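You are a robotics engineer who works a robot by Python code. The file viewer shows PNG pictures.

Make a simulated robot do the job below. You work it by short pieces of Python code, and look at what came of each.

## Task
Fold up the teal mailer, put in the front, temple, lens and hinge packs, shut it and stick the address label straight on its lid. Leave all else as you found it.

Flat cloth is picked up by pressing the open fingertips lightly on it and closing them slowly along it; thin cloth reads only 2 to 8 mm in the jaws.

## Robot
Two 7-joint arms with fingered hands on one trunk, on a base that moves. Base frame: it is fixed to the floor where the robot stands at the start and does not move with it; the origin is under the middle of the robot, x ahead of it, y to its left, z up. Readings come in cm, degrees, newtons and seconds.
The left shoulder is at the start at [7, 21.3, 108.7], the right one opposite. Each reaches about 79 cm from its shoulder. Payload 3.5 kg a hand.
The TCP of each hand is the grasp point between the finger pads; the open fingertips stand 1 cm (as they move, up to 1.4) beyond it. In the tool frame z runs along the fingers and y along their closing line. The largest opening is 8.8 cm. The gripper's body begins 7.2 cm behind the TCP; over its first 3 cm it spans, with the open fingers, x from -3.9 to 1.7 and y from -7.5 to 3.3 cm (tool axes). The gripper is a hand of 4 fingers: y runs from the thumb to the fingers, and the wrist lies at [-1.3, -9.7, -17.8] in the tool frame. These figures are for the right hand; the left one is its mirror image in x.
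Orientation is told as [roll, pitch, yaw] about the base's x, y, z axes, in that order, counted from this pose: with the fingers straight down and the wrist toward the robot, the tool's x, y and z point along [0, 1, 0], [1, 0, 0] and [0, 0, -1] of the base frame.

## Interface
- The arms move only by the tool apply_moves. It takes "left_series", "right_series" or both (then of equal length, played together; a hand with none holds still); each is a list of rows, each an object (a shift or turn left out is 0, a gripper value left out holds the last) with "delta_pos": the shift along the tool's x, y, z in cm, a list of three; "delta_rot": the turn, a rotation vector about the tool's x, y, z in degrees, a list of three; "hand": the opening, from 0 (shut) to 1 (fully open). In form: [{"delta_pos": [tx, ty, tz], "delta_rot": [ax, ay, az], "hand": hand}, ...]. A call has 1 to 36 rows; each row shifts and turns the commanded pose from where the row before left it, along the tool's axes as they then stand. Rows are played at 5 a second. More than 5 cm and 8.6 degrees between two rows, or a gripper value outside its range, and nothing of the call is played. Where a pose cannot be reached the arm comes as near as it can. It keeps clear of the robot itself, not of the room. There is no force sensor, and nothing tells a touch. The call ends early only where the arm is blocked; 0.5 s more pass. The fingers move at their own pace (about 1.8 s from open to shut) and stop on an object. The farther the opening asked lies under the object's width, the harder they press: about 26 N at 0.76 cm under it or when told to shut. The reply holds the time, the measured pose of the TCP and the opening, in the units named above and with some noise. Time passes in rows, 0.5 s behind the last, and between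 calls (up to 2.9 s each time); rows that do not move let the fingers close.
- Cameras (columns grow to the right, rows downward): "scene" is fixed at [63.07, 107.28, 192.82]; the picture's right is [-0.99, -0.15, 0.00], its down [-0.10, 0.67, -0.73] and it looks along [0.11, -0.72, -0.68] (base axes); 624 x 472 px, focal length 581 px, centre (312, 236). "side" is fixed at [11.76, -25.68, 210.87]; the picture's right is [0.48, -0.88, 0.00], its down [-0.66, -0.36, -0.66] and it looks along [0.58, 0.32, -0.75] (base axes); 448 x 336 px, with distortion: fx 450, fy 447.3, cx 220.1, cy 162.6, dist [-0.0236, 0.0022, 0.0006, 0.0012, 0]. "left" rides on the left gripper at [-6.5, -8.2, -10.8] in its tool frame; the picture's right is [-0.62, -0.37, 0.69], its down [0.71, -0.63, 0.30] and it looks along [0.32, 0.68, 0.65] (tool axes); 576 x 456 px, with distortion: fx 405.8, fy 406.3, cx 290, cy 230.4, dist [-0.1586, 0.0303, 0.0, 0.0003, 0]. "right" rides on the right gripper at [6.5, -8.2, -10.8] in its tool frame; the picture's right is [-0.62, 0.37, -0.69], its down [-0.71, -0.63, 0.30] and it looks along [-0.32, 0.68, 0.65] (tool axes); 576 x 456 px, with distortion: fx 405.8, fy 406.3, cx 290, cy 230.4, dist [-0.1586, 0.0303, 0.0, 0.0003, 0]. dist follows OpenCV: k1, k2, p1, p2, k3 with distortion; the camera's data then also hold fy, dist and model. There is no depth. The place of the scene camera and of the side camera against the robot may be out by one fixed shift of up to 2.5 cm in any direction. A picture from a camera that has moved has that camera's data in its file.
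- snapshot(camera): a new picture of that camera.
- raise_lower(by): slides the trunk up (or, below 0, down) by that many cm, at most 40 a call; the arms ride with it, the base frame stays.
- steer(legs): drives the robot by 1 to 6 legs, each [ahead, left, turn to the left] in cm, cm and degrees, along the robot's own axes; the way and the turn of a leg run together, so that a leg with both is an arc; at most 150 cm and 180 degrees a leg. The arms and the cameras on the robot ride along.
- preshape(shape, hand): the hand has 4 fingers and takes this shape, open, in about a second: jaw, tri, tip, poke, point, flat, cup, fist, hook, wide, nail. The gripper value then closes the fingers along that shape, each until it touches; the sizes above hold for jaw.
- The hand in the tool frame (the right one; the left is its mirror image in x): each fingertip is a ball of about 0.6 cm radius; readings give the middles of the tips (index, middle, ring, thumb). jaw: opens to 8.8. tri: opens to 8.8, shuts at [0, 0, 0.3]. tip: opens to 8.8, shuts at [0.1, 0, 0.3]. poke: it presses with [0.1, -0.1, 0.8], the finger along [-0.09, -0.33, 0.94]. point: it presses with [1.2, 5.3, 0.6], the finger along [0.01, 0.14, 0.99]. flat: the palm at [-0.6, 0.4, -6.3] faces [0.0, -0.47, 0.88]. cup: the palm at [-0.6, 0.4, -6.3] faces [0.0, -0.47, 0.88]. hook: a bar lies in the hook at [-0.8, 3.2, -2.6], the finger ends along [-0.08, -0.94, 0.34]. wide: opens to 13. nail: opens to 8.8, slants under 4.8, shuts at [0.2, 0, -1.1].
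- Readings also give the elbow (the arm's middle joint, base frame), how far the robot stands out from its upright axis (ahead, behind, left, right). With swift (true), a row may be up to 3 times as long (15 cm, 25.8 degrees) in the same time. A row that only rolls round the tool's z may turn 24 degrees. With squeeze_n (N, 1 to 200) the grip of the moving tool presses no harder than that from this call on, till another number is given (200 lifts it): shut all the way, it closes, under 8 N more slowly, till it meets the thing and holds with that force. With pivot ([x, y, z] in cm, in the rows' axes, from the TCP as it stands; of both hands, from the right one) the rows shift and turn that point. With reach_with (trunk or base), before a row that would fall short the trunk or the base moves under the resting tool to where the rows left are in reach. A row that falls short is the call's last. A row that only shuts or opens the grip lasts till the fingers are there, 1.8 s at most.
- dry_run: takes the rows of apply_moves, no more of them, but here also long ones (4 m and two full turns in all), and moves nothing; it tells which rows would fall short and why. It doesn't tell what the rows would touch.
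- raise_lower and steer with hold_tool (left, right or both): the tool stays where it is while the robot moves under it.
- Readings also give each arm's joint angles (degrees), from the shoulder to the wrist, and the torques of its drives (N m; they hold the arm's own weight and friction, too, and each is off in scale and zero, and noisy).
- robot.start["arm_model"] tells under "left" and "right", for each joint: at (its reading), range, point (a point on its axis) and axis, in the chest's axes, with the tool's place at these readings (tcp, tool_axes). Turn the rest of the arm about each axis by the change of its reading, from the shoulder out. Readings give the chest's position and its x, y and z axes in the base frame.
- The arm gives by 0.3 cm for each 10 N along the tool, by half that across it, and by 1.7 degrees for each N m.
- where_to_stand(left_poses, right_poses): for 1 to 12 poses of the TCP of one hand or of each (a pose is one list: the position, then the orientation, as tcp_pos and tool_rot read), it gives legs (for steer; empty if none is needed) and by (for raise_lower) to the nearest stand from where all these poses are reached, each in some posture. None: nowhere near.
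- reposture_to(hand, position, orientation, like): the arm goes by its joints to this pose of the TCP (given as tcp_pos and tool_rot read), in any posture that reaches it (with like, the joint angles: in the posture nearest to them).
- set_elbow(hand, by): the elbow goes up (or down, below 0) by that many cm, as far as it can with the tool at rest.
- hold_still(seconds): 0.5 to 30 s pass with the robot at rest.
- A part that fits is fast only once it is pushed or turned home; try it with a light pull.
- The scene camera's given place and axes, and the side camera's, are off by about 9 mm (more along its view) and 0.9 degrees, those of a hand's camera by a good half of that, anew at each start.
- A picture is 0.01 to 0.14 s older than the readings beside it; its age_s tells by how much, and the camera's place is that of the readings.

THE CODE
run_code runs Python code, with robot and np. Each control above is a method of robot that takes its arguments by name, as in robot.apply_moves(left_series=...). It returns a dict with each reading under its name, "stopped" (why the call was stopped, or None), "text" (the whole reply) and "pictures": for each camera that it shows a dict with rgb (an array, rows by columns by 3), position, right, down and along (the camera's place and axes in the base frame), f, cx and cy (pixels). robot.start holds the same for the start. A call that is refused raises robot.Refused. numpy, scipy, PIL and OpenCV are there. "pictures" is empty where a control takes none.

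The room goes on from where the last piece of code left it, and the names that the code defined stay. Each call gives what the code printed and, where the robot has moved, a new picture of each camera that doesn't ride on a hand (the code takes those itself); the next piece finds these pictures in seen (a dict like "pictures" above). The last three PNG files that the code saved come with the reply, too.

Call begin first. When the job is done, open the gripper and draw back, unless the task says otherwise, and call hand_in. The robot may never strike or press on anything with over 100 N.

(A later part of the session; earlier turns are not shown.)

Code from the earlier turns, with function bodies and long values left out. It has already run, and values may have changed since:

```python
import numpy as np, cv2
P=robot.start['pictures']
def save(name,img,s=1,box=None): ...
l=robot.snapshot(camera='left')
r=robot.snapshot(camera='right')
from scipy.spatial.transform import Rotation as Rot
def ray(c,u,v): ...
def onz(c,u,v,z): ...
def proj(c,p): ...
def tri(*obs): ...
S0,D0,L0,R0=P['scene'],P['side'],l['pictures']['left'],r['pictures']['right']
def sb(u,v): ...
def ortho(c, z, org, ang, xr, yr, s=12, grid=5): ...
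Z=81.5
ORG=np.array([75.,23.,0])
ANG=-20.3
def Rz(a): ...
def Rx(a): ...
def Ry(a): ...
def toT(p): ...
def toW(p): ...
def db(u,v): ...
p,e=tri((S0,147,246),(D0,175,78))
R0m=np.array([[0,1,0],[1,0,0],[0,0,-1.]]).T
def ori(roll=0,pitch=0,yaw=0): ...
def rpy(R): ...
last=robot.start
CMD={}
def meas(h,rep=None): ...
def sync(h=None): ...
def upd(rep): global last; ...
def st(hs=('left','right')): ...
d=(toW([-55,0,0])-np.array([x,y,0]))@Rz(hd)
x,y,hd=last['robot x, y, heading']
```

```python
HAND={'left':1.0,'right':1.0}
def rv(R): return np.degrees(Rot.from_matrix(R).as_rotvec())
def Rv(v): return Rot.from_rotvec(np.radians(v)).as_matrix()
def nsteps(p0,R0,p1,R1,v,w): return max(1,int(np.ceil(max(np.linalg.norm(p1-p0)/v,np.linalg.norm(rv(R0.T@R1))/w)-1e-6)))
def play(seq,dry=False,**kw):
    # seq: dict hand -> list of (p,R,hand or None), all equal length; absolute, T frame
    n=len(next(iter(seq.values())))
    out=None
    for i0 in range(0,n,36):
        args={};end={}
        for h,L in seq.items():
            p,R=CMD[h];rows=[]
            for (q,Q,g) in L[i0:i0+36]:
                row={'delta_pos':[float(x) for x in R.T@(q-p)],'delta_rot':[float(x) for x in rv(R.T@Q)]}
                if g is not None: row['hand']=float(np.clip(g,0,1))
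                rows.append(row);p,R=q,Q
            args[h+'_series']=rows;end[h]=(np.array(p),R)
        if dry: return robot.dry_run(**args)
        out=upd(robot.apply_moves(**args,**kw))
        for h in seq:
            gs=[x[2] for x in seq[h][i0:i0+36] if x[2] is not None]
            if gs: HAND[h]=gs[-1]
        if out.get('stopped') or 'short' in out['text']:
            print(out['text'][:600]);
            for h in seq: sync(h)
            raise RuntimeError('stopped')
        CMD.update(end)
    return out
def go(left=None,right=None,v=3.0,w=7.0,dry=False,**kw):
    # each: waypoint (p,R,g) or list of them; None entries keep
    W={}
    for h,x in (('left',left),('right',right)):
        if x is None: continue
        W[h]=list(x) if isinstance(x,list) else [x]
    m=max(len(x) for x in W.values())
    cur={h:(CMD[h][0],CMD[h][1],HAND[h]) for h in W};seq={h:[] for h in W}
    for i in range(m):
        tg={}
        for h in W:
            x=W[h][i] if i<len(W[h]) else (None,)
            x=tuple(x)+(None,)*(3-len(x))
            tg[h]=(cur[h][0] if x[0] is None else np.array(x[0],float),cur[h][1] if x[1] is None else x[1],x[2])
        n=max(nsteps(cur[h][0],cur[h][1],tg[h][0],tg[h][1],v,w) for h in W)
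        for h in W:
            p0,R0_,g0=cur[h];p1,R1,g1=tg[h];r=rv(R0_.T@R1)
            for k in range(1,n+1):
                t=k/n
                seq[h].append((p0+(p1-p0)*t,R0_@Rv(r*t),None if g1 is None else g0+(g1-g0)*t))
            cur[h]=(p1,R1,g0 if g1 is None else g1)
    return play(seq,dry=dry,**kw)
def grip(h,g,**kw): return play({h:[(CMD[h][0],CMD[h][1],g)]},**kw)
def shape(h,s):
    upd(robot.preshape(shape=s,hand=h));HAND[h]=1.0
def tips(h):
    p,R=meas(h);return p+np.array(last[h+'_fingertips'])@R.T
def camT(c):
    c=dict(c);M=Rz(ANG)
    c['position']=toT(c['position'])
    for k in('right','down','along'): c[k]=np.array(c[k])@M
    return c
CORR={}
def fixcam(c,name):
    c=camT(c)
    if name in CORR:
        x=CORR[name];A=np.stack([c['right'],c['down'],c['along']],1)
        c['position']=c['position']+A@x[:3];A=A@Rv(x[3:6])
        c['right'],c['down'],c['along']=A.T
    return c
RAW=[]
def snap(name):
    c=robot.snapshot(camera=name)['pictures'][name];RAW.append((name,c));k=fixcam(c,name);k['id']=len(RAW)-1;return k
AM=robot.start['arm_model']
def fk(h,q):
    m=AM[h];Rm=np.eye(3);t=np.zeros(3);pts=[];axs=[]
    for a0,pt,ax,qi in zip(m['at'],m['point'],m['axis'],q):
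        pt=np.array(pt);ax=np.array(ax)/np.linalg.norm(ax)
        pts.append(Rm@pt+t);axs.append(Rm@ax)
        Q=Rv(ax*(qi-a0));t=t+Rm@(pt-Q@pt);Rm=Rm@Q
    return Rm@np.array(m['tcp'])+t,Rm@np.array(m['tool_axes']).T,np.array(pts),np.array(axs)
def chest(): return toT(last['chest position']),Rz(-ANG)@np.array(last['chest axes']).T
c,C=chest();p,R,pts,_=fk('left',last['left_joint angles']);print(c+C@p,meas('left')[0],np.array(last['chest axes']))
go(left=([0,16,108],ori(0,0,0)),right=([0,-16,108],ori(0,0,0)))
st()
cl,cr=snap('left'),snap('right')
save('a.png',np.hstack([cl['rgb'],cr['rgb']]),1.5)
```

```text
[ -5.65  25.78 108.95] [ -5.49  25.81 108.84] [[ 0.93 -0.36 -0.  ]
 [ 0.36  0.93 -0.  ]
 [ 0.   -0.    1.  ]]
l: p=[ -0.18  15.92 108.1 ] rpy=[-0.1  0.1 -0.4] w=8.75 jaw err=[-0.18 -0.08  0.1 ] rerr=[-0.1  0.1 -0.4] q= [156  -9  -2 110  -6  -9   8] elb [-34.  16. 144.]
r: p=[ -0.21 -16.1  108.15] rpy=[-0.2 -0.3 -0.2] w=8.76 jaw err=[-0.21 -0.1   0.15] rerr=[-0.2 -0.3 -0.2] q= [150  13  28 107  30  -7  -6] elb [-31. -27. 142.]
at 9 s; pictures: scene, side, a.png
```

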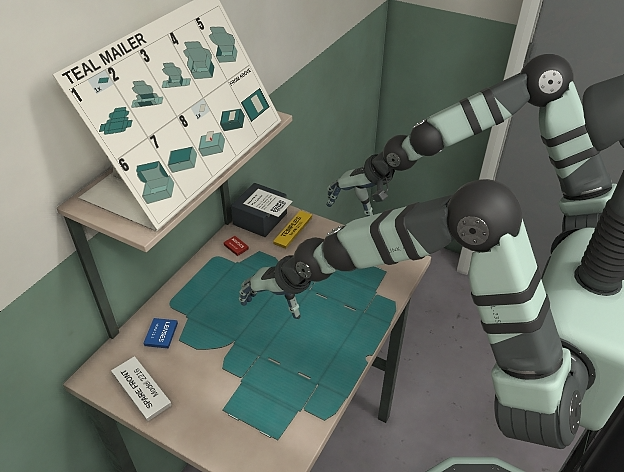

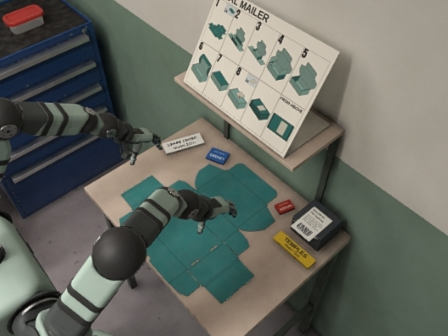

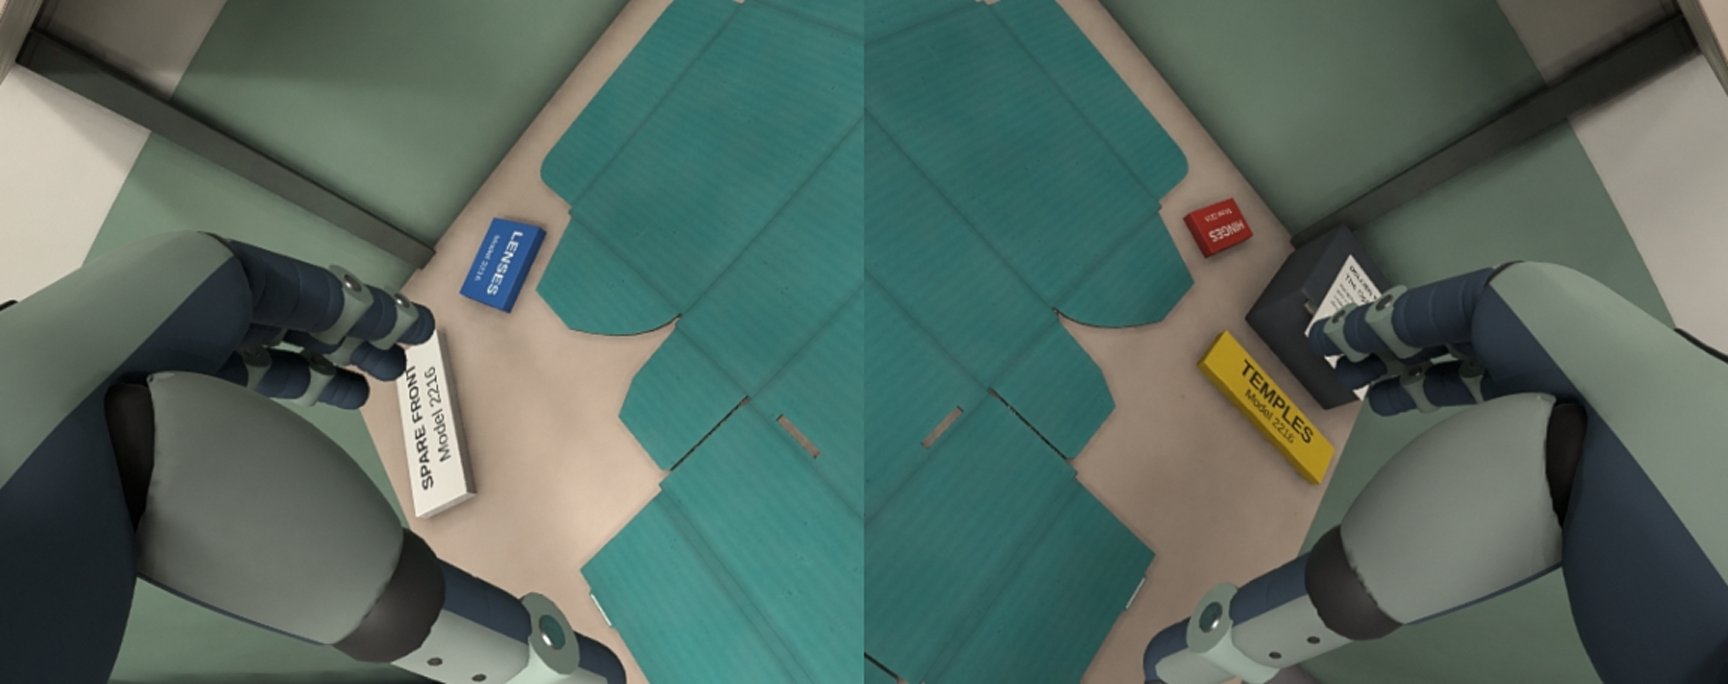

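```python
upd(robot.hold_still(seconds=0.5));sync()
CAL=[('left',RAW[0][1]),('right',RAW[1][1]),('scene',P['scene']),('side',P['side']),('left',l['pictures']['left']),('right',r['pictures']['right'])]
ims=[]
for (pl,ol) in [([-16,16,104],(0,0,0)),([-14,22,106],(0,15,-35)),([-5,26,104],(0,20,-60))]:
    go(left=(pl,ori(*ol)),right=([pl[0],-pl[1],pl[2]],ori(-ol[0],ol[1],-ol[2])))
    upd(robot.hold_still(seconds=0.5))
    st()
    a,b=snap('left'),snap('right');CAL+=RAW[-2:]
    ims.append(np.hstack([a['rgb'],b['rgb']]))
save('a.png',np.vstack(ims),1.1)
```

```text
clock: 11.8
left_tcp_pos: [66.59, 43.25, 104.46]
left_tool_rot: [-0.2, 0.1, -20.1]
left_grip_width: 8.75
left_shape: jaw
left_fingertips: [[-0.48, 4.94, 0.18], [0.92, 5.04, 0.27], [2.31, 4.97, -0.06], [-0.01, -4.96, 0.11]]
left_joint angles: [169.9, 4.1, 13.4, 144.2, 13.2, 9.9, 9.4]
left_joint torques: [4.87, -0.07, 1.21, -2.3, 0.19, 0.5, 0.09]
left_elbow: [45.07, 57.69, 146.8]
left hand out of reach, approached as far as the arm can: row 6 (row 6: joint 1, 4 at its end (1 is at the shoulder); short by 1.1 cm and 0.0 degrees)
right_tcp_pos: [54.76, 13.45, 104.13]
right_tool_rot: [-0.1, 0.4, -2
Traceback (most recent call last):
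  File "code7", line 6, in <module>
    go(left=(pl,ori(*ol)),right=([pl[0],-pl[1],pl[2]],ori(-ol[0],ol[1],-ol[2])))
    ~~^^^^^^^^^^^^^^^^^^^^^^^^^^^^^^^^^^^^^^^^^^^^^^^^^^^^^^^^^^^^^^^^^^^^^^^^^^
  File "code6", line 51, in go
    return play(seq,dry=dry,**kw)
  File "code6", line 27, in play
    raise RuntimeError('stopped')
RuntimeError: stopped
at 12 s; pictures: scene, side
```

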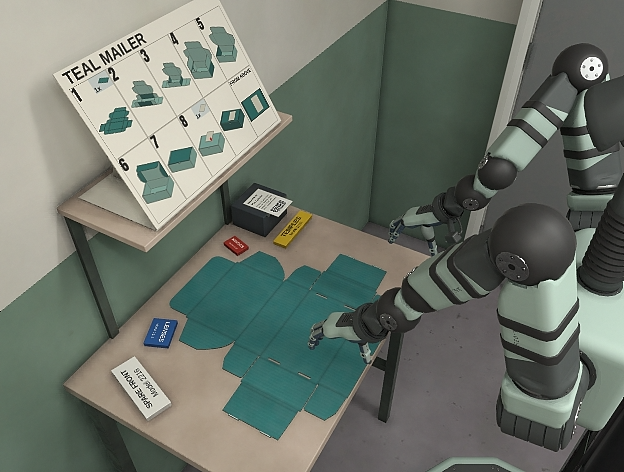

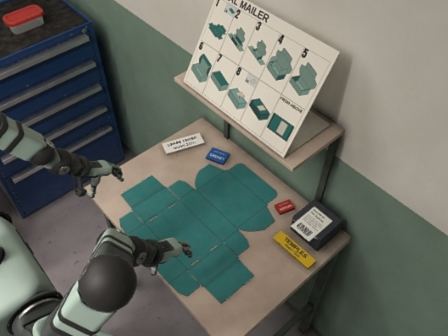

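```python
def mir(p): return [p[0],-p[1],p[2]]
def mo(o): return ori(-o[0],o[1],-o[2])
ims=[]
for (pl,ol) in [([-13,16,100],(0,0,0)),([-9,22,103],(0,15,-35)),([0,26,100],(0,20,-60))]:
    go(left=(pl,ori(*ol)),right=(mir(pl),mo(ol)))
    upd(robot.hold_still(seconds=0.5))
    st()
    a,b=snap('left'),snap('right');CAL+=RAW[-2:]
    ims.append(np.hstack([a['rgb'],b['rgb']]))
save('a.png',np.vstack(ims),1.1)
```

```text
l: p=[-12.91  16.07  99.64] rpy=[ 0.2 -0.2  0.2] w=8.75 jaw err=[ 0.09  0.07 -0.36] rerr=[ 0.2 -0.2  0.2] q= [157   2  12 141  13  20  10] elb [-34.  21. 144.]
r: p=[-13.09 -15.8   99.92] rpy=[ 0.  -0.4 -0.1] w=8.78 jaw err=[-0.09  0.2  -0.08] rerr=[-0.  -0.4 -0.1] q= [148  20  35 139  41  19  11] elb [-31. -31. 141.]
l: p=[ -9.02  21.92 102.78] rpy=[  0.1  15.  -34.9] w=8.75 jaw err=[-0.02 -0.08 -0.22] rerr=[ 0.1 -0.1  0.1] q= [156  17   0 116   0 -22 -44] elb [-34.  29. 143.]
r: p=[ -9.46 -22.01 102.87] rpy=[ 0.1 14.6 34.9] w=8.78 jaw err=[-0.46 -0.01 -0.13] rerr=[ 0.3 -0.3 -0.1] q= [149  35  27 116  32 -19 -52] elb [-34. -38. 138.]
l: p=[ 0.14 25.86 99.81] rpy=[  0.3  20.1 -60. ] w=8.75 jaw err=[ 0.14 -0.14 -0.19] rerr=[ 0.2 -0.2 -0.1] q= [134  15  -1  83  -8 -44 -66] elb [-26.  28. 136.]
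r: p=[ -0.45 -25.85 100.1 ] rpy=[-0.2 19.9 60.1] w=8.78 jaw err=[-0.45  0.15  0.1 ] rerr=[-0.  -0.2  0.2] q= [132  24  22  83  22 -42 -82] elb [-27. -33. 135.]
at 19 s; pictures: scene, side, a.png
```

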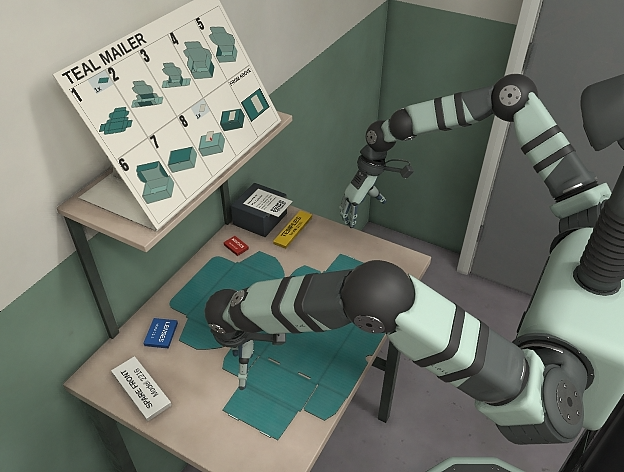

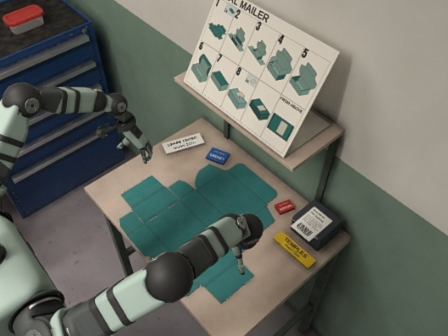

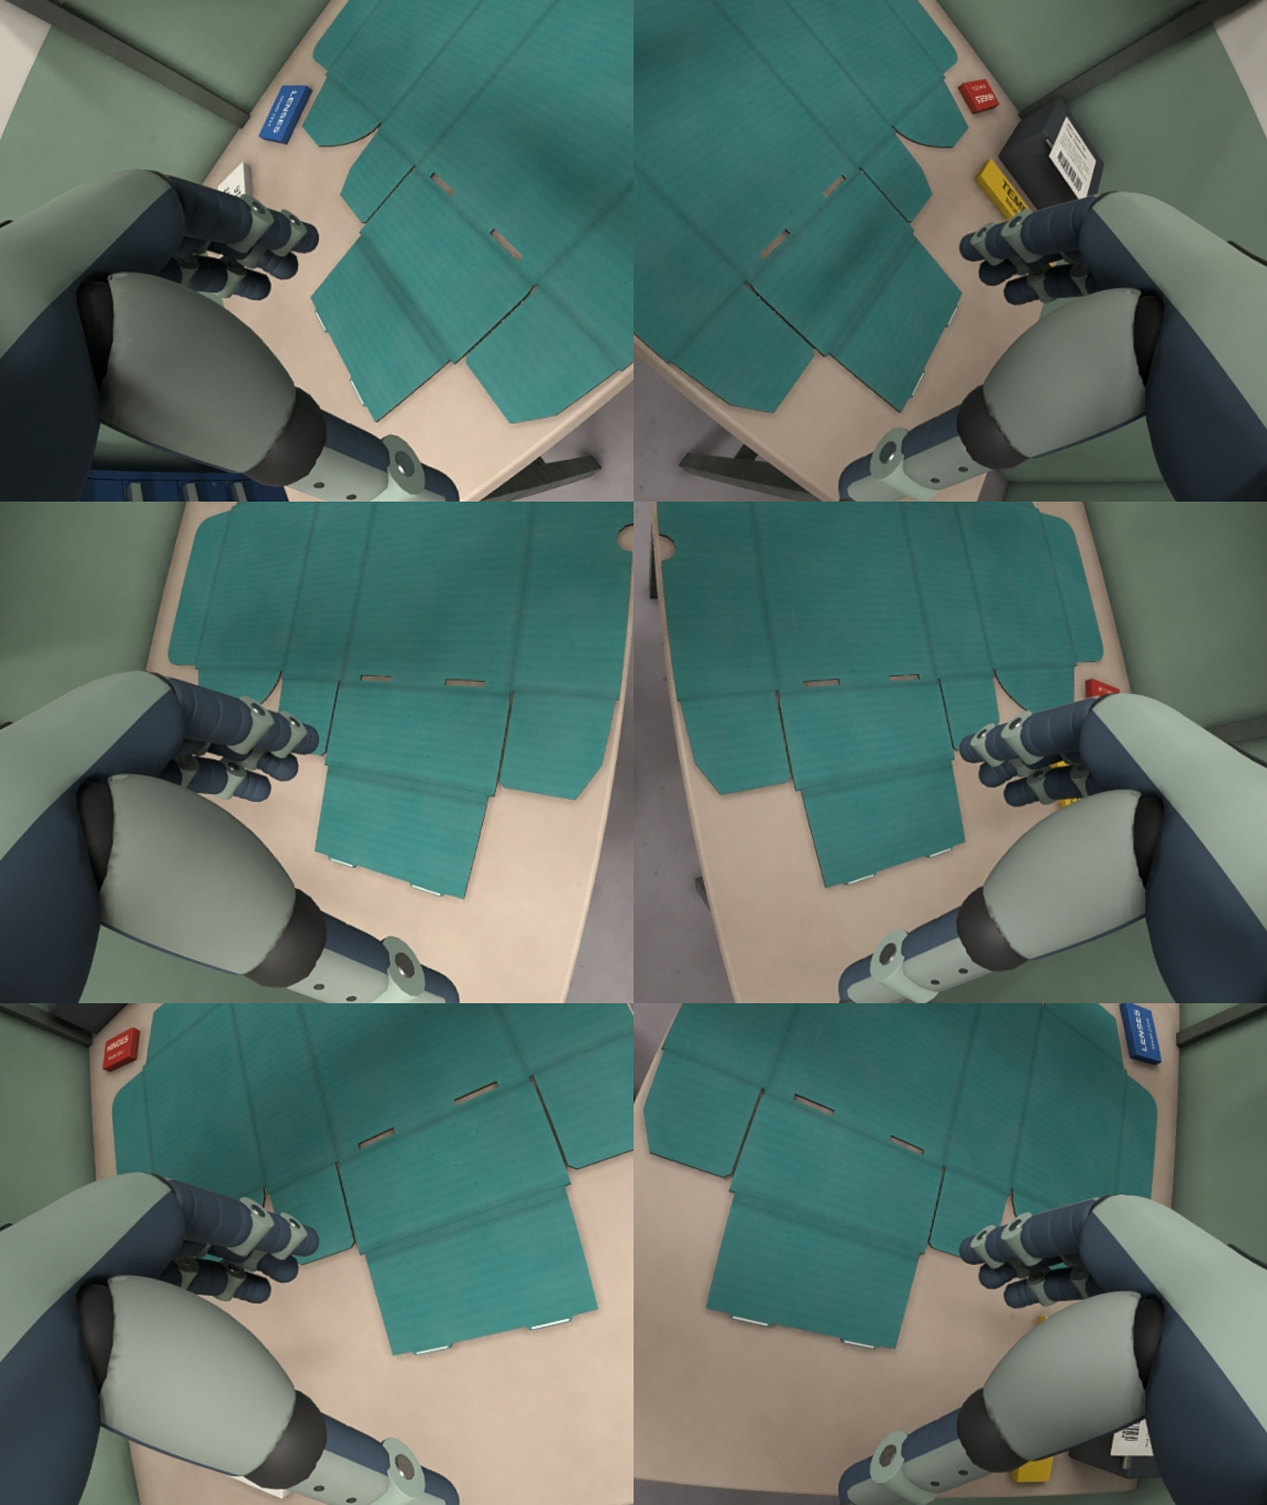

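```python
def orthoT(c,z,xr,yr,s=12,grid=5): return ortho(c,z,(0,0),0,xr,yr,s,grid)
CV=[(n,fixcam(c,n)) for n,c in CAL]
print([n for n,c in CV])
save('a.png',np.hstack([orthoT(CV[8][1],81.6,(-16,20),(0,30),25,1),orthoT(CV[9][1],81.6,(-16,20),(-30,0),25,1)]))
save('b.png',np.hstack([orthoT(CV[0][1],81.6,(5,42),(0,30),25,1),orthoT(CV[1][1],81.6,(5,42),(-30,0),25,1)]))
```

```text
['left', 'right', 'scene', 'side', 'left', 'right', 'left', 'right', 'left', 'right', 'left', 'right']
at 19 s; pictures: a.png, b.png
```

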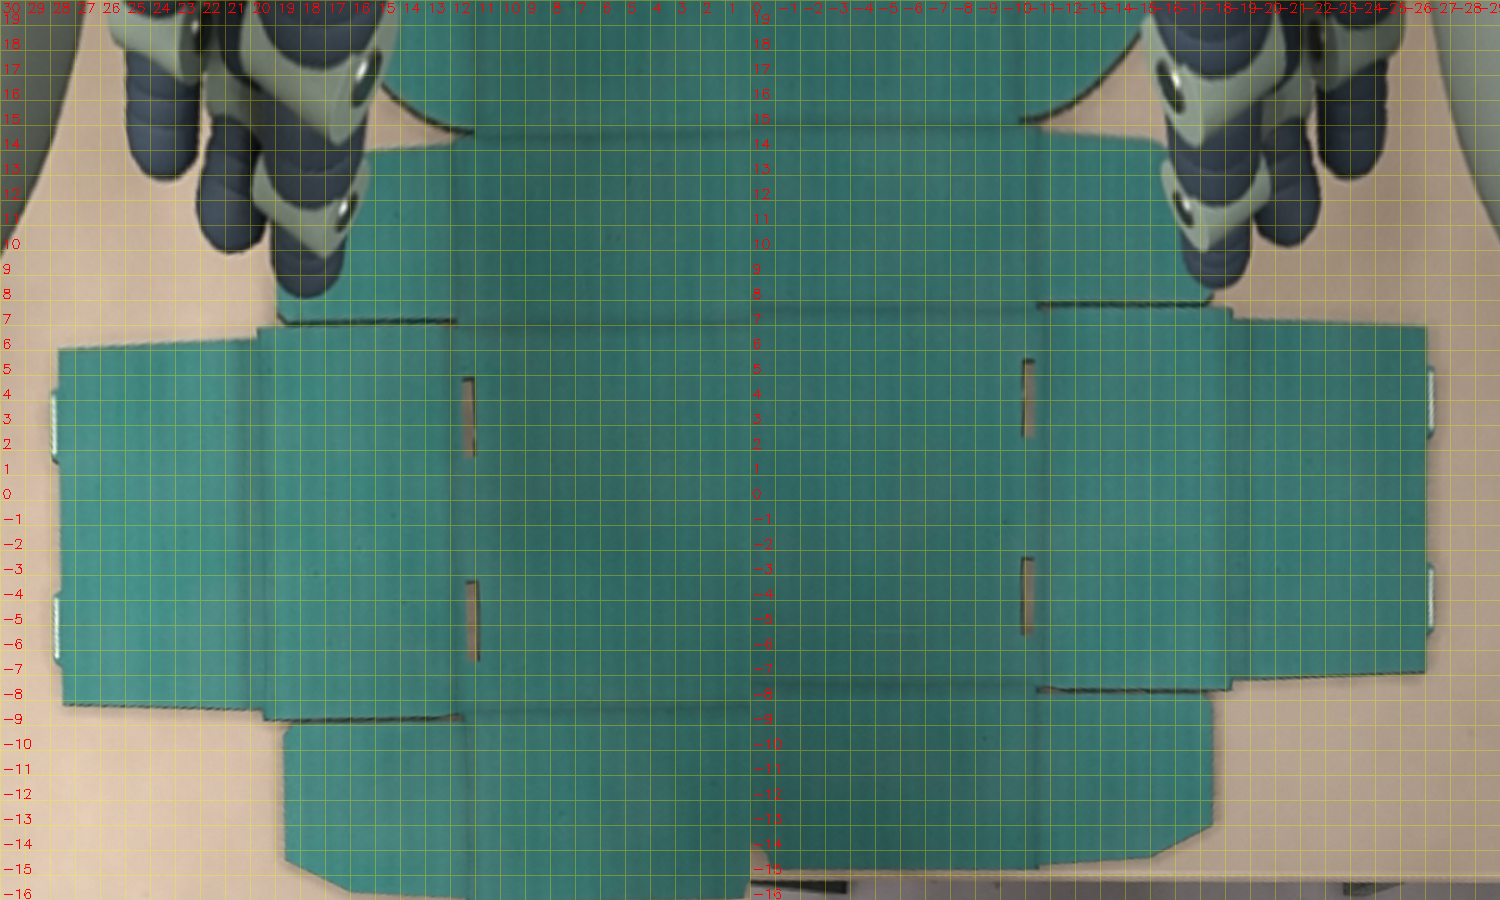

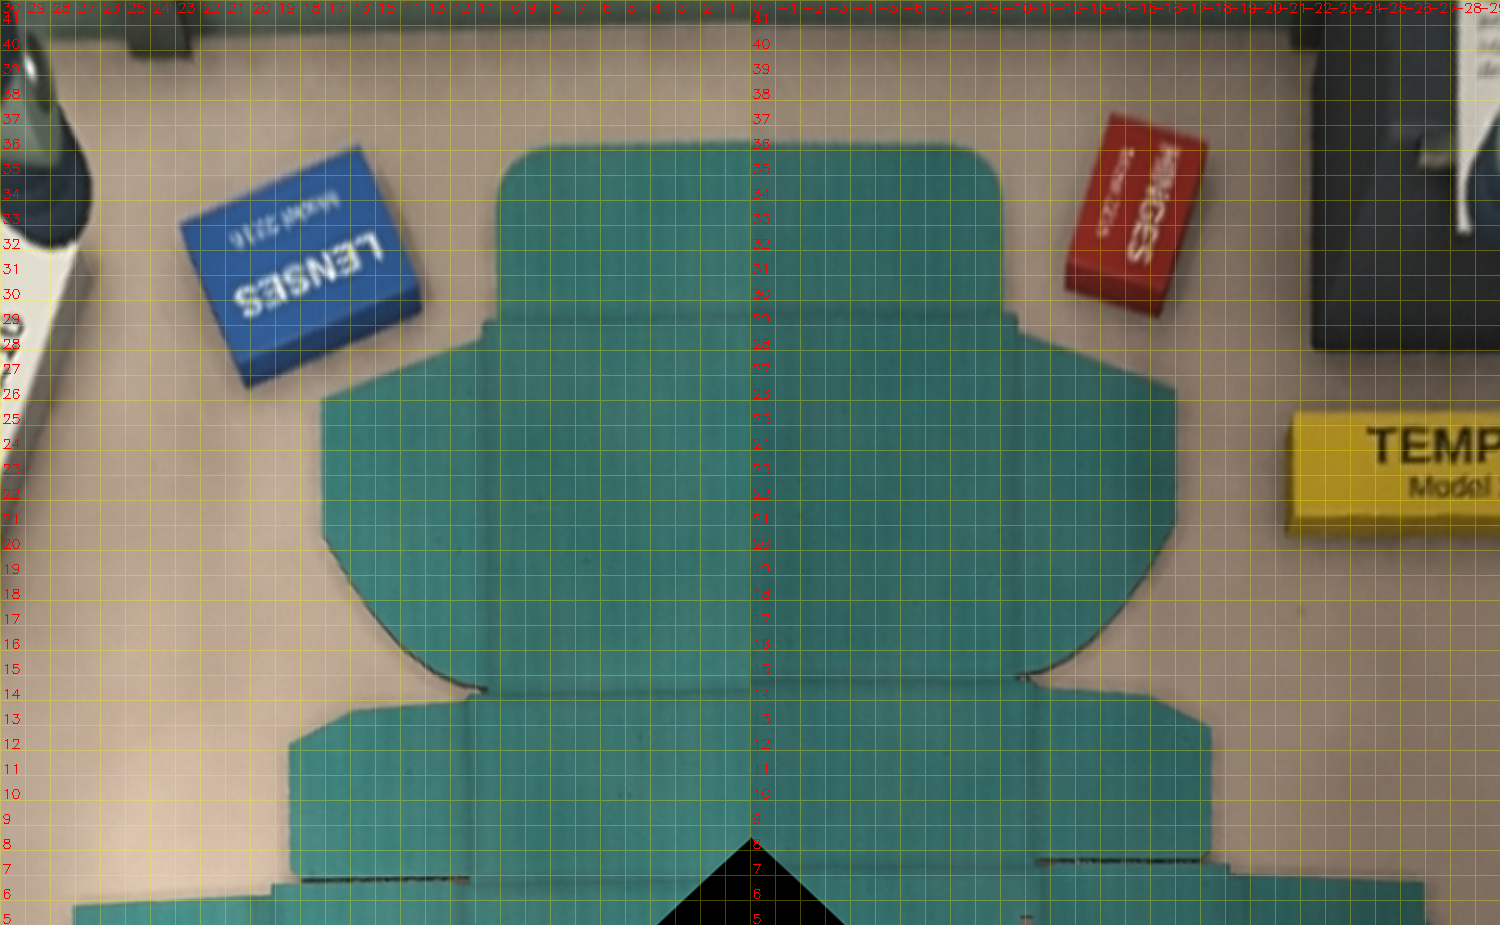

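```python
from scipy.optimize import least_squares
from scipy.ndimage import map_coordinates
V0=np.array([(-14.8,2),(-14.8,11.3),(-14.6,11.8),(-14.3,16),(-13,18.5),(-8.2,18.5),(-7.2,19.5),(-6.9,27),(6.9,27),(7.25,19.5),(8.2,18.5),(13,18.5),(14.2,16),(14.6,11.8),(21,17),(26.4,17),(28.7,10.6),(29.6,10.1),(33.8,10.1),(36.2,7.8),(36.2,0)],float)
SEG=[(0,1,0,1),(2,3,0,1),(3,4,0,1),(4,5,0,1),(6,7,0,1),(7,8,.33,.67),(7,8,0.02,0.09),(7,8,.91,.98),(8,9,0,1),(10,11,0,1),(11,12,0,1),(12,13,0,1),(14,15,0,1),(15,16,0,1),(17,18,0,1),(19,20,0,1)]
SM=[]
for i,j,t0,t1 in SEG:
    Ln=np.linalg.norm(V0[i]-V0[j])*(t1-t0);n=max(1,int(Ln/0.8))
    for t in t0+(t1-t0)*(0.12+0.76*(np.arange(n)+.5)/n):
        for sg in(1,-1): SM.append((i,j,t,sg))
SM=np.array(SM);SI,SJ=SM[:,0].astype(int),SM[:,1].astype(int)
def modelpts(V,pose):
    p=V[SI]+(V[SJ]-V[SI])*SM[:,2:3];d=V[SJ]-V[SI];n=np.stack([-d[:,1],d[:,0]],1);n/=np.linalg.norm(n,axis=1)[:,None]
    p=p*np.stack([np.ones(len(p)),SM[:,3]],1);n=n*np.stack([np.ones(len(p)),SM[:,3]],1)
    M=Rz(pose[2])[:2,:2]
    return np.c_[p@M.T+pose[:2],np.full(len(p),pose[3])],np.c_[n@M.T,np.zeros(len(p))]
def applyc(c,x):
    c=dict(c);A=np.stack([c['right'],c['down'],c['along']],1)
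    c['position']=c['position']+A@x[:3];A=A@Rv(x[3:6]);c['right'],c['down'],c['along']=A.T;return c
CT=[(n,camT(c)) for n,c in CAL];names=['left','right','scene','side']
def unpack(x): return {n:x[6*i:6*i+6] for i,n in enumerate(names)},x[24:28],V0+x[28:28+V0.size].reshape(-1,2)
TH=0.16
def sil(c,p,n):
    q=p.copy();q[:,2]-=TH*(((c['position']-p)*n).sum(1)>0);return q
def findedges(c,p,n,rng):
    q=sil(c,p,n);im=c['rgb'].astype(float);g=(im[...,0]-im[...,1])/(im.sum(2)+30);red=im[...,0]
    s=np.linspace(-rng,rng,61);out=[]
    for k in range(len(p)):
        P3=q[k]+s[:,None]*n[k]
        dd=P3-c['position']
        if ((dd@c['along'])/np.linalg.norm(dd,axis=1)).min()<0.65: continue
        uv=proj(c,P3)
        if uv.min()<2 or uv[:,0].max()>im.shape[1]-3 or uv[:,1].max()>im.shape[0]-3: continue
        gg=map_coordinates(g,uv[:,::-1].T,order=1);rr=map_coordinates(red,uv[:,::-1].T,order=1)
        if gg[:3].mean()>-0.1 or gg[-3:].mean()<0.015: continue
        th=(rr[:3].mean()+rr[-3:].mean())/2;ii=np.where((rr[:-1]<th)&(rr[1:]>=th))[0]
        if len(ii)!=1: continue
        i=ii[0];t=(th-rr[i])/(rr[i+1]-rr[i]);out.append((k,*(uv[i]+(uv[i+1]-uv[i])*t)))
    return np.array(out)
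x=np.zeros(28+V0.size+3*len(CT));x[24:28]=[-0.2,0,0,81.6]
x[12:15]=-np.array([1.3,-0.2,0])@np.stack([CT[2][1][k] for k in('right','down','along')],1)
x[18:21]=-np.array([2,2.8,0])@np.stack([CT[3][1][k] for k in('right','down','along')],1)
for it,rng in enumerate([1.6,1.2,0.8,0.6]):
    cc,pose,V=unpack(x);p,n=modelpts(V,pose)
    def cam_i(x,i):
        c=applyc(CT[i][1],x[6*names.index(CT[i][0]):][:6]);c['position']=c['position']+x[28+V0.size+3*i:][:3];return c
    obs=[findedges(cam_i(x,i),p,n,rng if CT[i][0] in('left','right') else max(rng,0.9)) for i in range(len(CT))]
    def res(x):
        cc,pose,V=unpack(x);p,n=modelpts(V,pose);R=[]
        for i,o in enumerate(obs):
            if len(o)<2: continue
            c=cam_i(x,i);k=o[:,0].astype(int);q=sil(c,p[k],n[k]);u=proj(c,q);t=proj(c,q+0.1*np.cross([0,0,1],n[k]))-u
            t/=np.linalg.norm(t,axis=1)[:,None];e=o[:,1:]-u;R.append((e[:,0]*t[:,1]-e[:,1]*t[:,0])/0.6)
        pr=np.r_[[.4]*3,[.4]*3,[.4]*3,[.4]*3,[2]*3,[.7]*3,[2]*3,[.7]*3]
        return np.r_[np.concatenate(R),x[:24]/pr,x[28:28+V0.size]/0.3,x[28+V0.size:]/0.08]
    s=least_squares(res,x,loss='soft_l1',f_scale=2,max_nfev=15);x=s.x
    print([len(o) for o in obs],np.sqrt(np.mean(s.fun**2)),x[24:28])
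cc,pose,V=unpack(x);print(cc);print(V.T);print(x[28+V0.size:].reshape(-1,3))
CORR.update({k:v.copy() for k,v in cc.items()})
```

```text
[56, 65, 155, 171, 55, 55, 78, 79, 71, 88, 55, 65] 0.892775450616465 [-0.2   0.36  0.39 82.09]
[60, 65, 178, 177, 67, 55, 78, 79, 68, 88, 55, 67] 0.6300720332479481 [-0.21  0.34  0.4  82.17]
[64, 66, 182, 180, 72, 56, 79, 81, 73, 89, 57, 72] 0.28085826518790763 [-0.21  0.35  0.4  82.12]
[65, 66, 182, 180, 70, 56, 79, 81, 74, 89, 58, 75] 0.2868687111290985 [-0.22  0.36  0.41 82.13]
{'left': array([-0.11, -0.01,  1.27,  0.09, -0.46,  0.54]), 'right': array([ 0.03, -0.34, -0.18,  0.1 ,  0.07, -0.45]), 'scene': array([ 1.62,  0.93,  0.36,  0.12, -0.4 , -0.48]), 'side': array([-1.26,  0.4 , -0.85, -0.67,  0.39, -0.09])}
[[-14.68 -14.7  -14.51 -14.27 -12.96  -8.2   -7.2   -6.89   6.88   7.19   8.2   12.98  14.3   14.56  21.    26.38  28.72  29.6   33.8   36.02  36.02]
 [  2.    11.3   11.79  15.92  18.52  18.52  19.5   26.98  27.    19.5   18.55  18.55  15.98  11.8   17.14  17.17  10.61  10.29  10.3    7.8    0.  ]]
[[-0.03  0.03 -0.08]
 [ 0.04  0.08 -0.09]
 [-0.   -0.   -0.  ]
 [-0.    0.    0.  ]
 [-0.04  0.03 -0.1 ]
 [-0.02 -0.1  -0.04]
 [ 0.09 -0.    0.04]
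 [ 0.04 -0.08  0.05]
 [ 0.08 -0.05  0.09]
 [-0.03  0.07  0.03]
 [-0.09  0.02  0.02]
 [-0.02  0.    0.06]]
at 19 s; pictures: none, as the robot has not moved
```

```python
def mark(c,pts,s=1.5,r=None,col=(255,0,0),im=None):
    if im is None: im=cv2.resize(np.ascontiguousarray(c['rgb']),None,fx=s,fy=s,interpolation=cv2.INTER_CUBIC)
    for p in np.atleast_2d(pts):
        u=(proj(c,p)+.5)*s-.5;d=(p-c['position'])@c['along']
        cv2.circle(im,(int(round(u[0])),int(round(u[1]))),int(r*c['f']*s/d) if r else 3,col,1)
    return im
a,b=snap('left'),snap('right')
save('a.png',np.hstack([mark(a,tips('left'),1.5,0.6),mark(b,tips('right'),1.5,0.6)]))
def ik(h,p,R,q0,wq=None):
    c,C=chest();pl=C.T@(np.array(p)-c);Rl=C.T@R;rg=np.array(AM[h]['range']);q0=np.clip(np.array(q0,float),rg[:,0]+1.1,rg[:,1]-1.1)
    def f(q):
        pp,RR,_,_=fk(h,q);return np.r_[pp-pl,rv(RR@Rl.T)*0.3,(q-q0)*0.002]
    s=least_squares(f,q0,bounds=(rg[:,0]+1,rg[:,1]-1));return s.x,np.linalg.norm(s.fun[:6])
for pos,o in [([0,-14,132],(0,-45,15)),([2,-14,136],(0,-35,20)),([0,-14,140],(0,-30,20))]:
    q,e=ik('right',pos,ori(*o),last['right_joint angles']);print(q,e,ori(*o)@[-0.32,0.68,0.65],pos+ori(*o)@[6.5,-8.2,-10.8])
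```

```text
[165.74  37.97  42.58 116.65  28.12  18.87 -28.12] 0.0023873446462823124 [ 0.99 -0.07  0.02] [-14.66 -11.2  133.84]
[163.44  33.06  45.21  97.04  29.19  -6.47 -34.09] 0.0015865759714298465 [ 0.98  0.02 -0.14] [-12.36 -12.31 140.14]
[166.83  28.56  46.35  87.99  34.65 -20.1  -34.34] 0.001302055648112936 [ 0.97  0.01 -0.22] [-13.97 -12.17 145.25]
at 19 s; pictures: a.png
```

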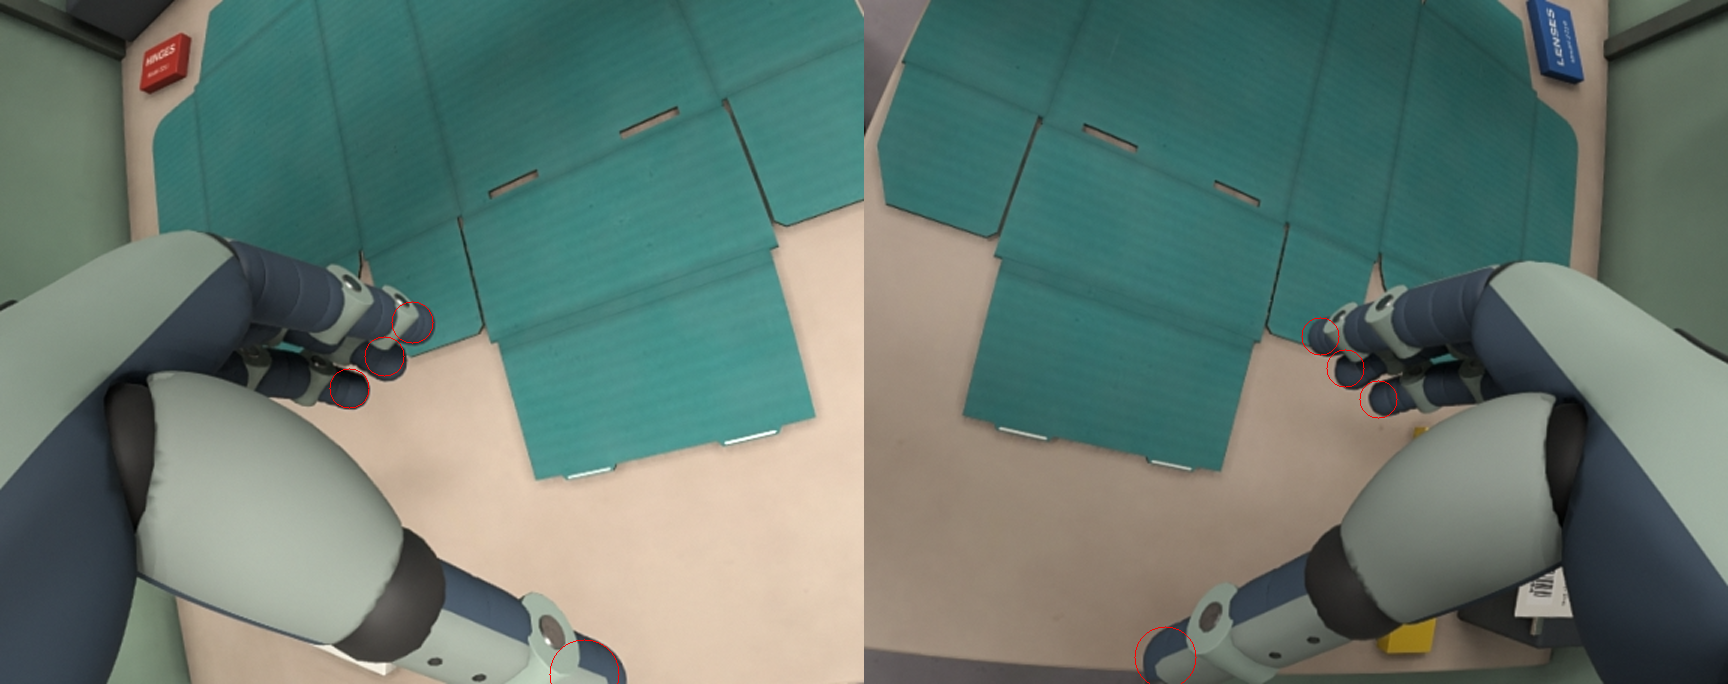

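```python
go(right=[([0,-18,115],ori(0,-10,30)),([6,-8,139],ori(0,-38,12))],v=4)
st(['right'])
b=snap('right');save('a.png',b['rgb'],2.5)
```

```text
r: p=[  5.41  -8.   139.39] rpy=[  0.2 -38.4  11.9] w=8.78 jaw err=[-0.59  0.    0.39] rerr=[ 0.2 -0.4  0. ] q= [160  17  48  85  35  -3 -24] elb [-37. -29. 145.]
at 23 s; pictures: scene, side, a.png
```

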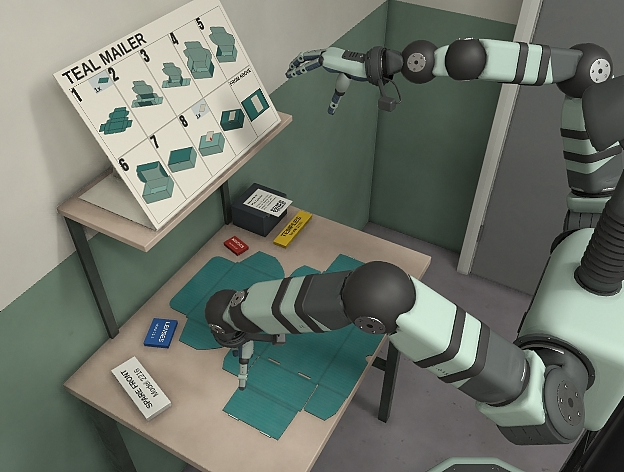

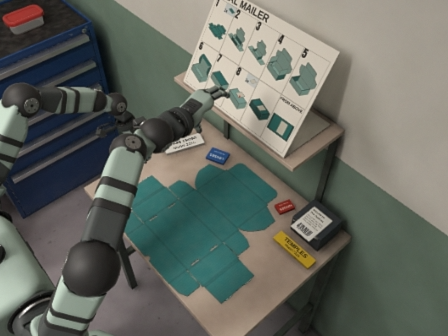

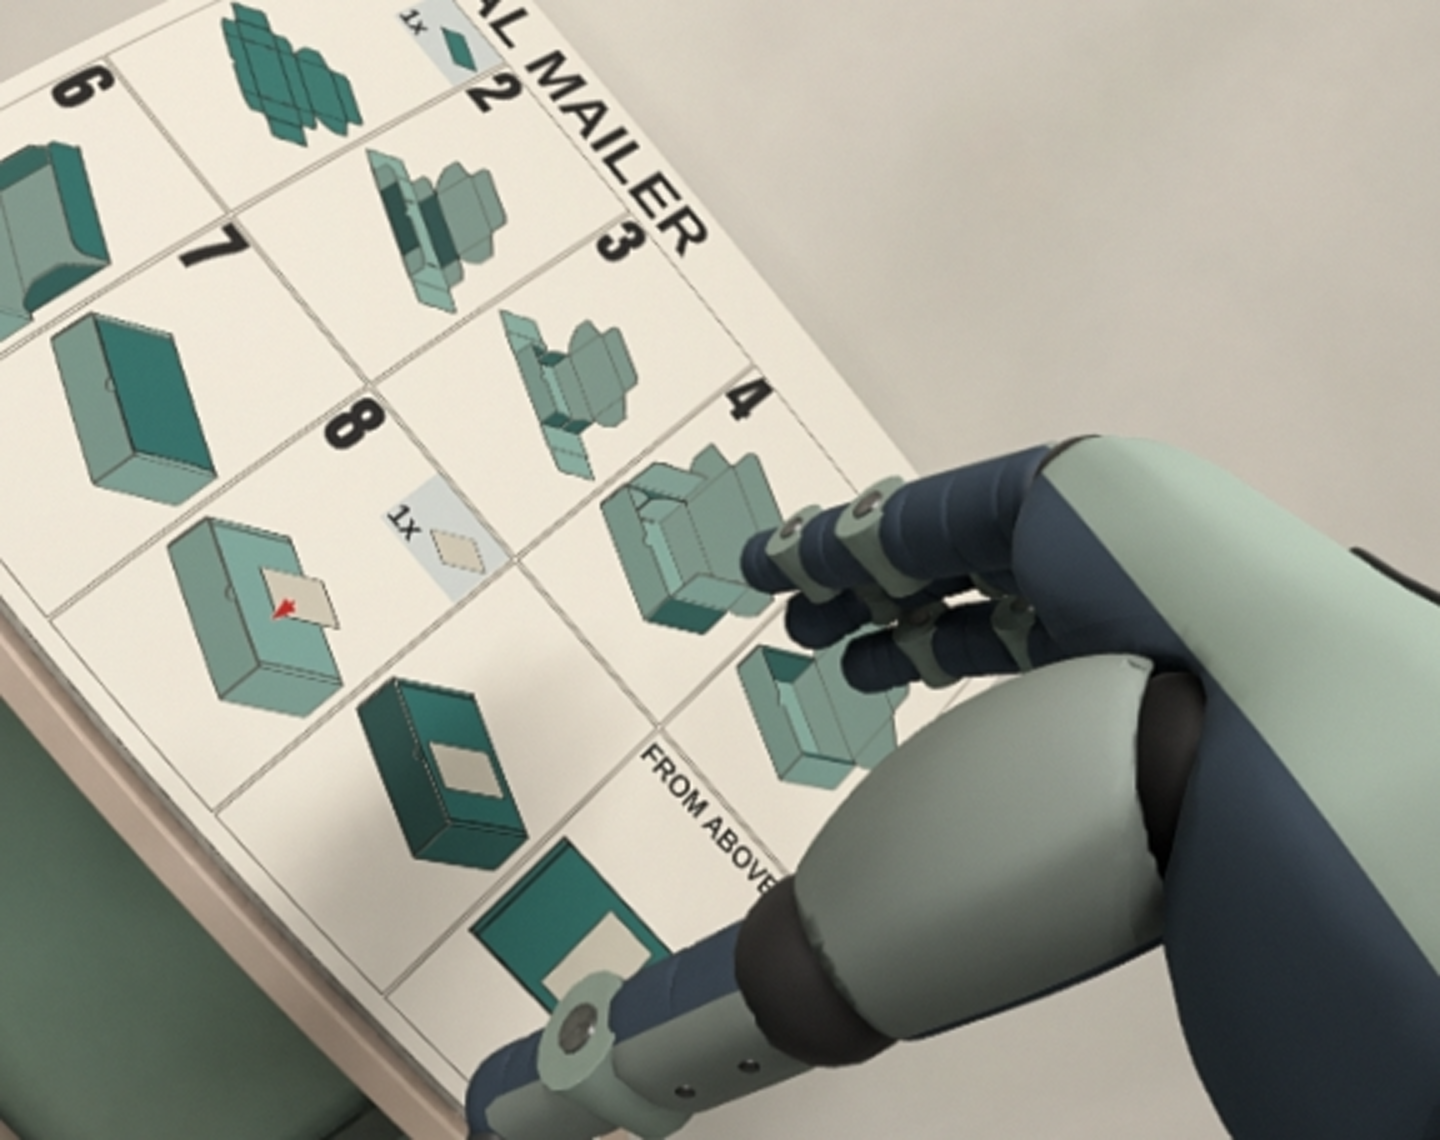

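```python
go(right=[([8,-26,134],ori(0,-33,5))],v=4)
st(['right'])
b=snap('right');save('a.png',b['rgb'],2.5)
```

```text
r: p=[  7.17 -26.   134.08] rpy=[  0.3 -33.6   4.7] w=8.78 jaw err=[-0.83  0.    0.08] rerr=[ 0.3 -0.6 -0.1] q= [161  35  36  88  32  -5 -37] elb [-38. -38. 141.]
at 24 s; pictures: scene, side, a.png
```

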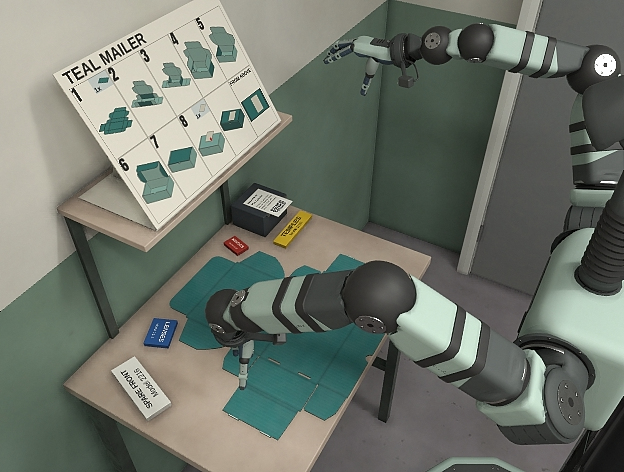

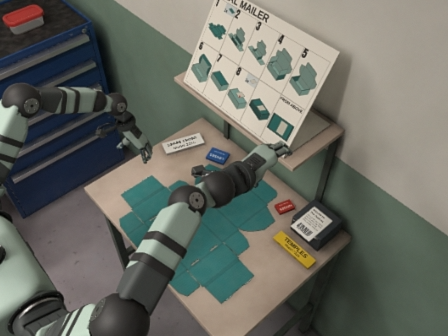

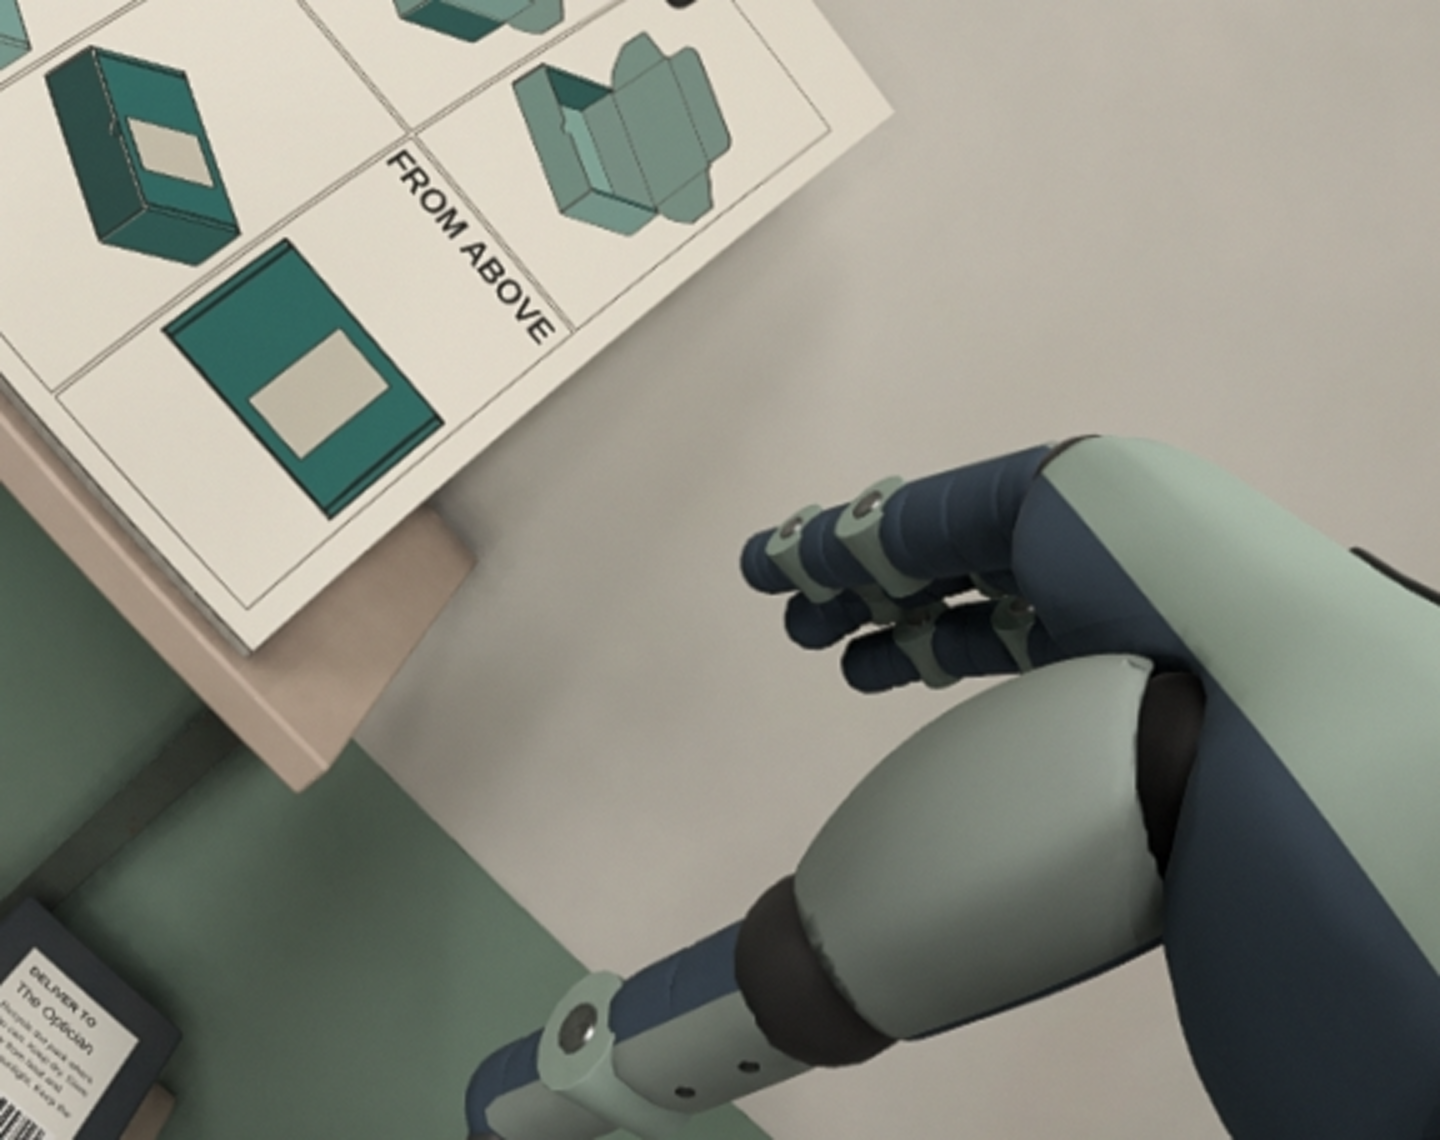

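```python
def und(c,pts,s): 
    return np.array([(lambda d:[d@c['right']/(d@c['along']),d@c['down']/(d@c['along'])])(ray(c,(u+.5)/s-.5,(v+.5)/s-.5)[1]) for u,v in pts],np.float32)
H=cv2.getPerspectiveTransform(und(b,[(287,238),(444,423),(330,519),(163,329)],2.5),np.float32([(7.5,11.7),(7.5,-11.7),(-7.5,-11.7),(-7.5,11.7)]))
print(cv2.perspectiveTransform(und(b,[(340,329),(389,386),(302,459),(249,400)],2.5)[None],H))
go(right=[([0,-24,115],ori(0,-10,10)),([0,-14,100],ori(0,0,0))],left=[([0,26,102],ori(0,10,-30)),([0,18,100],ori(0,0,0))],v=4)
def resync(n=4,hs=('left','right')):
    acc={h:[] for h in hs}
    for i in range(n):
        upd(robot.hold_still(seconds=0.5))
        for h in hs: acc[h].append(meas(h))
    for h in hs:
        p=np.mean([a[0] for a in acc[h]],0);R=Rot.from_matrix([a[1] for a in acc[h]]).mean().as_matrix()
        print(h,'resync',p-CMD[h][0],rv(R@CMD[h][1].T),'sd',np.std([a[0] for a in acc[h]],0));CMD[h]=(p,R)
resync(6)
print(last['chest position'],last['chest axes'],last['robot x, y, heading'])
```

```text
[[[ 5.64  1.68]
  [ 5.67 -5.53]
  [-5.65 -5.7 ]
  [-5.74  1.66]]]
left resync [ 0.21  0.11 -0.23] [ 0.3 -0.  -0.1] sd [0. 0. 0.]
right resync [-0.37  0.03  0.29] [ 0.1 -0.5  0. ] sd [0. 0. 0.]
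[23.4, 41.48, 118.48] [[0.9333, -0.359, -0.0034], [0.359, 0.9333, -0.0001], [0.0032, -0.0011, 1.0]] [22.68, 41.63, -20.9]
at 31 s; pictures: scene, side
```

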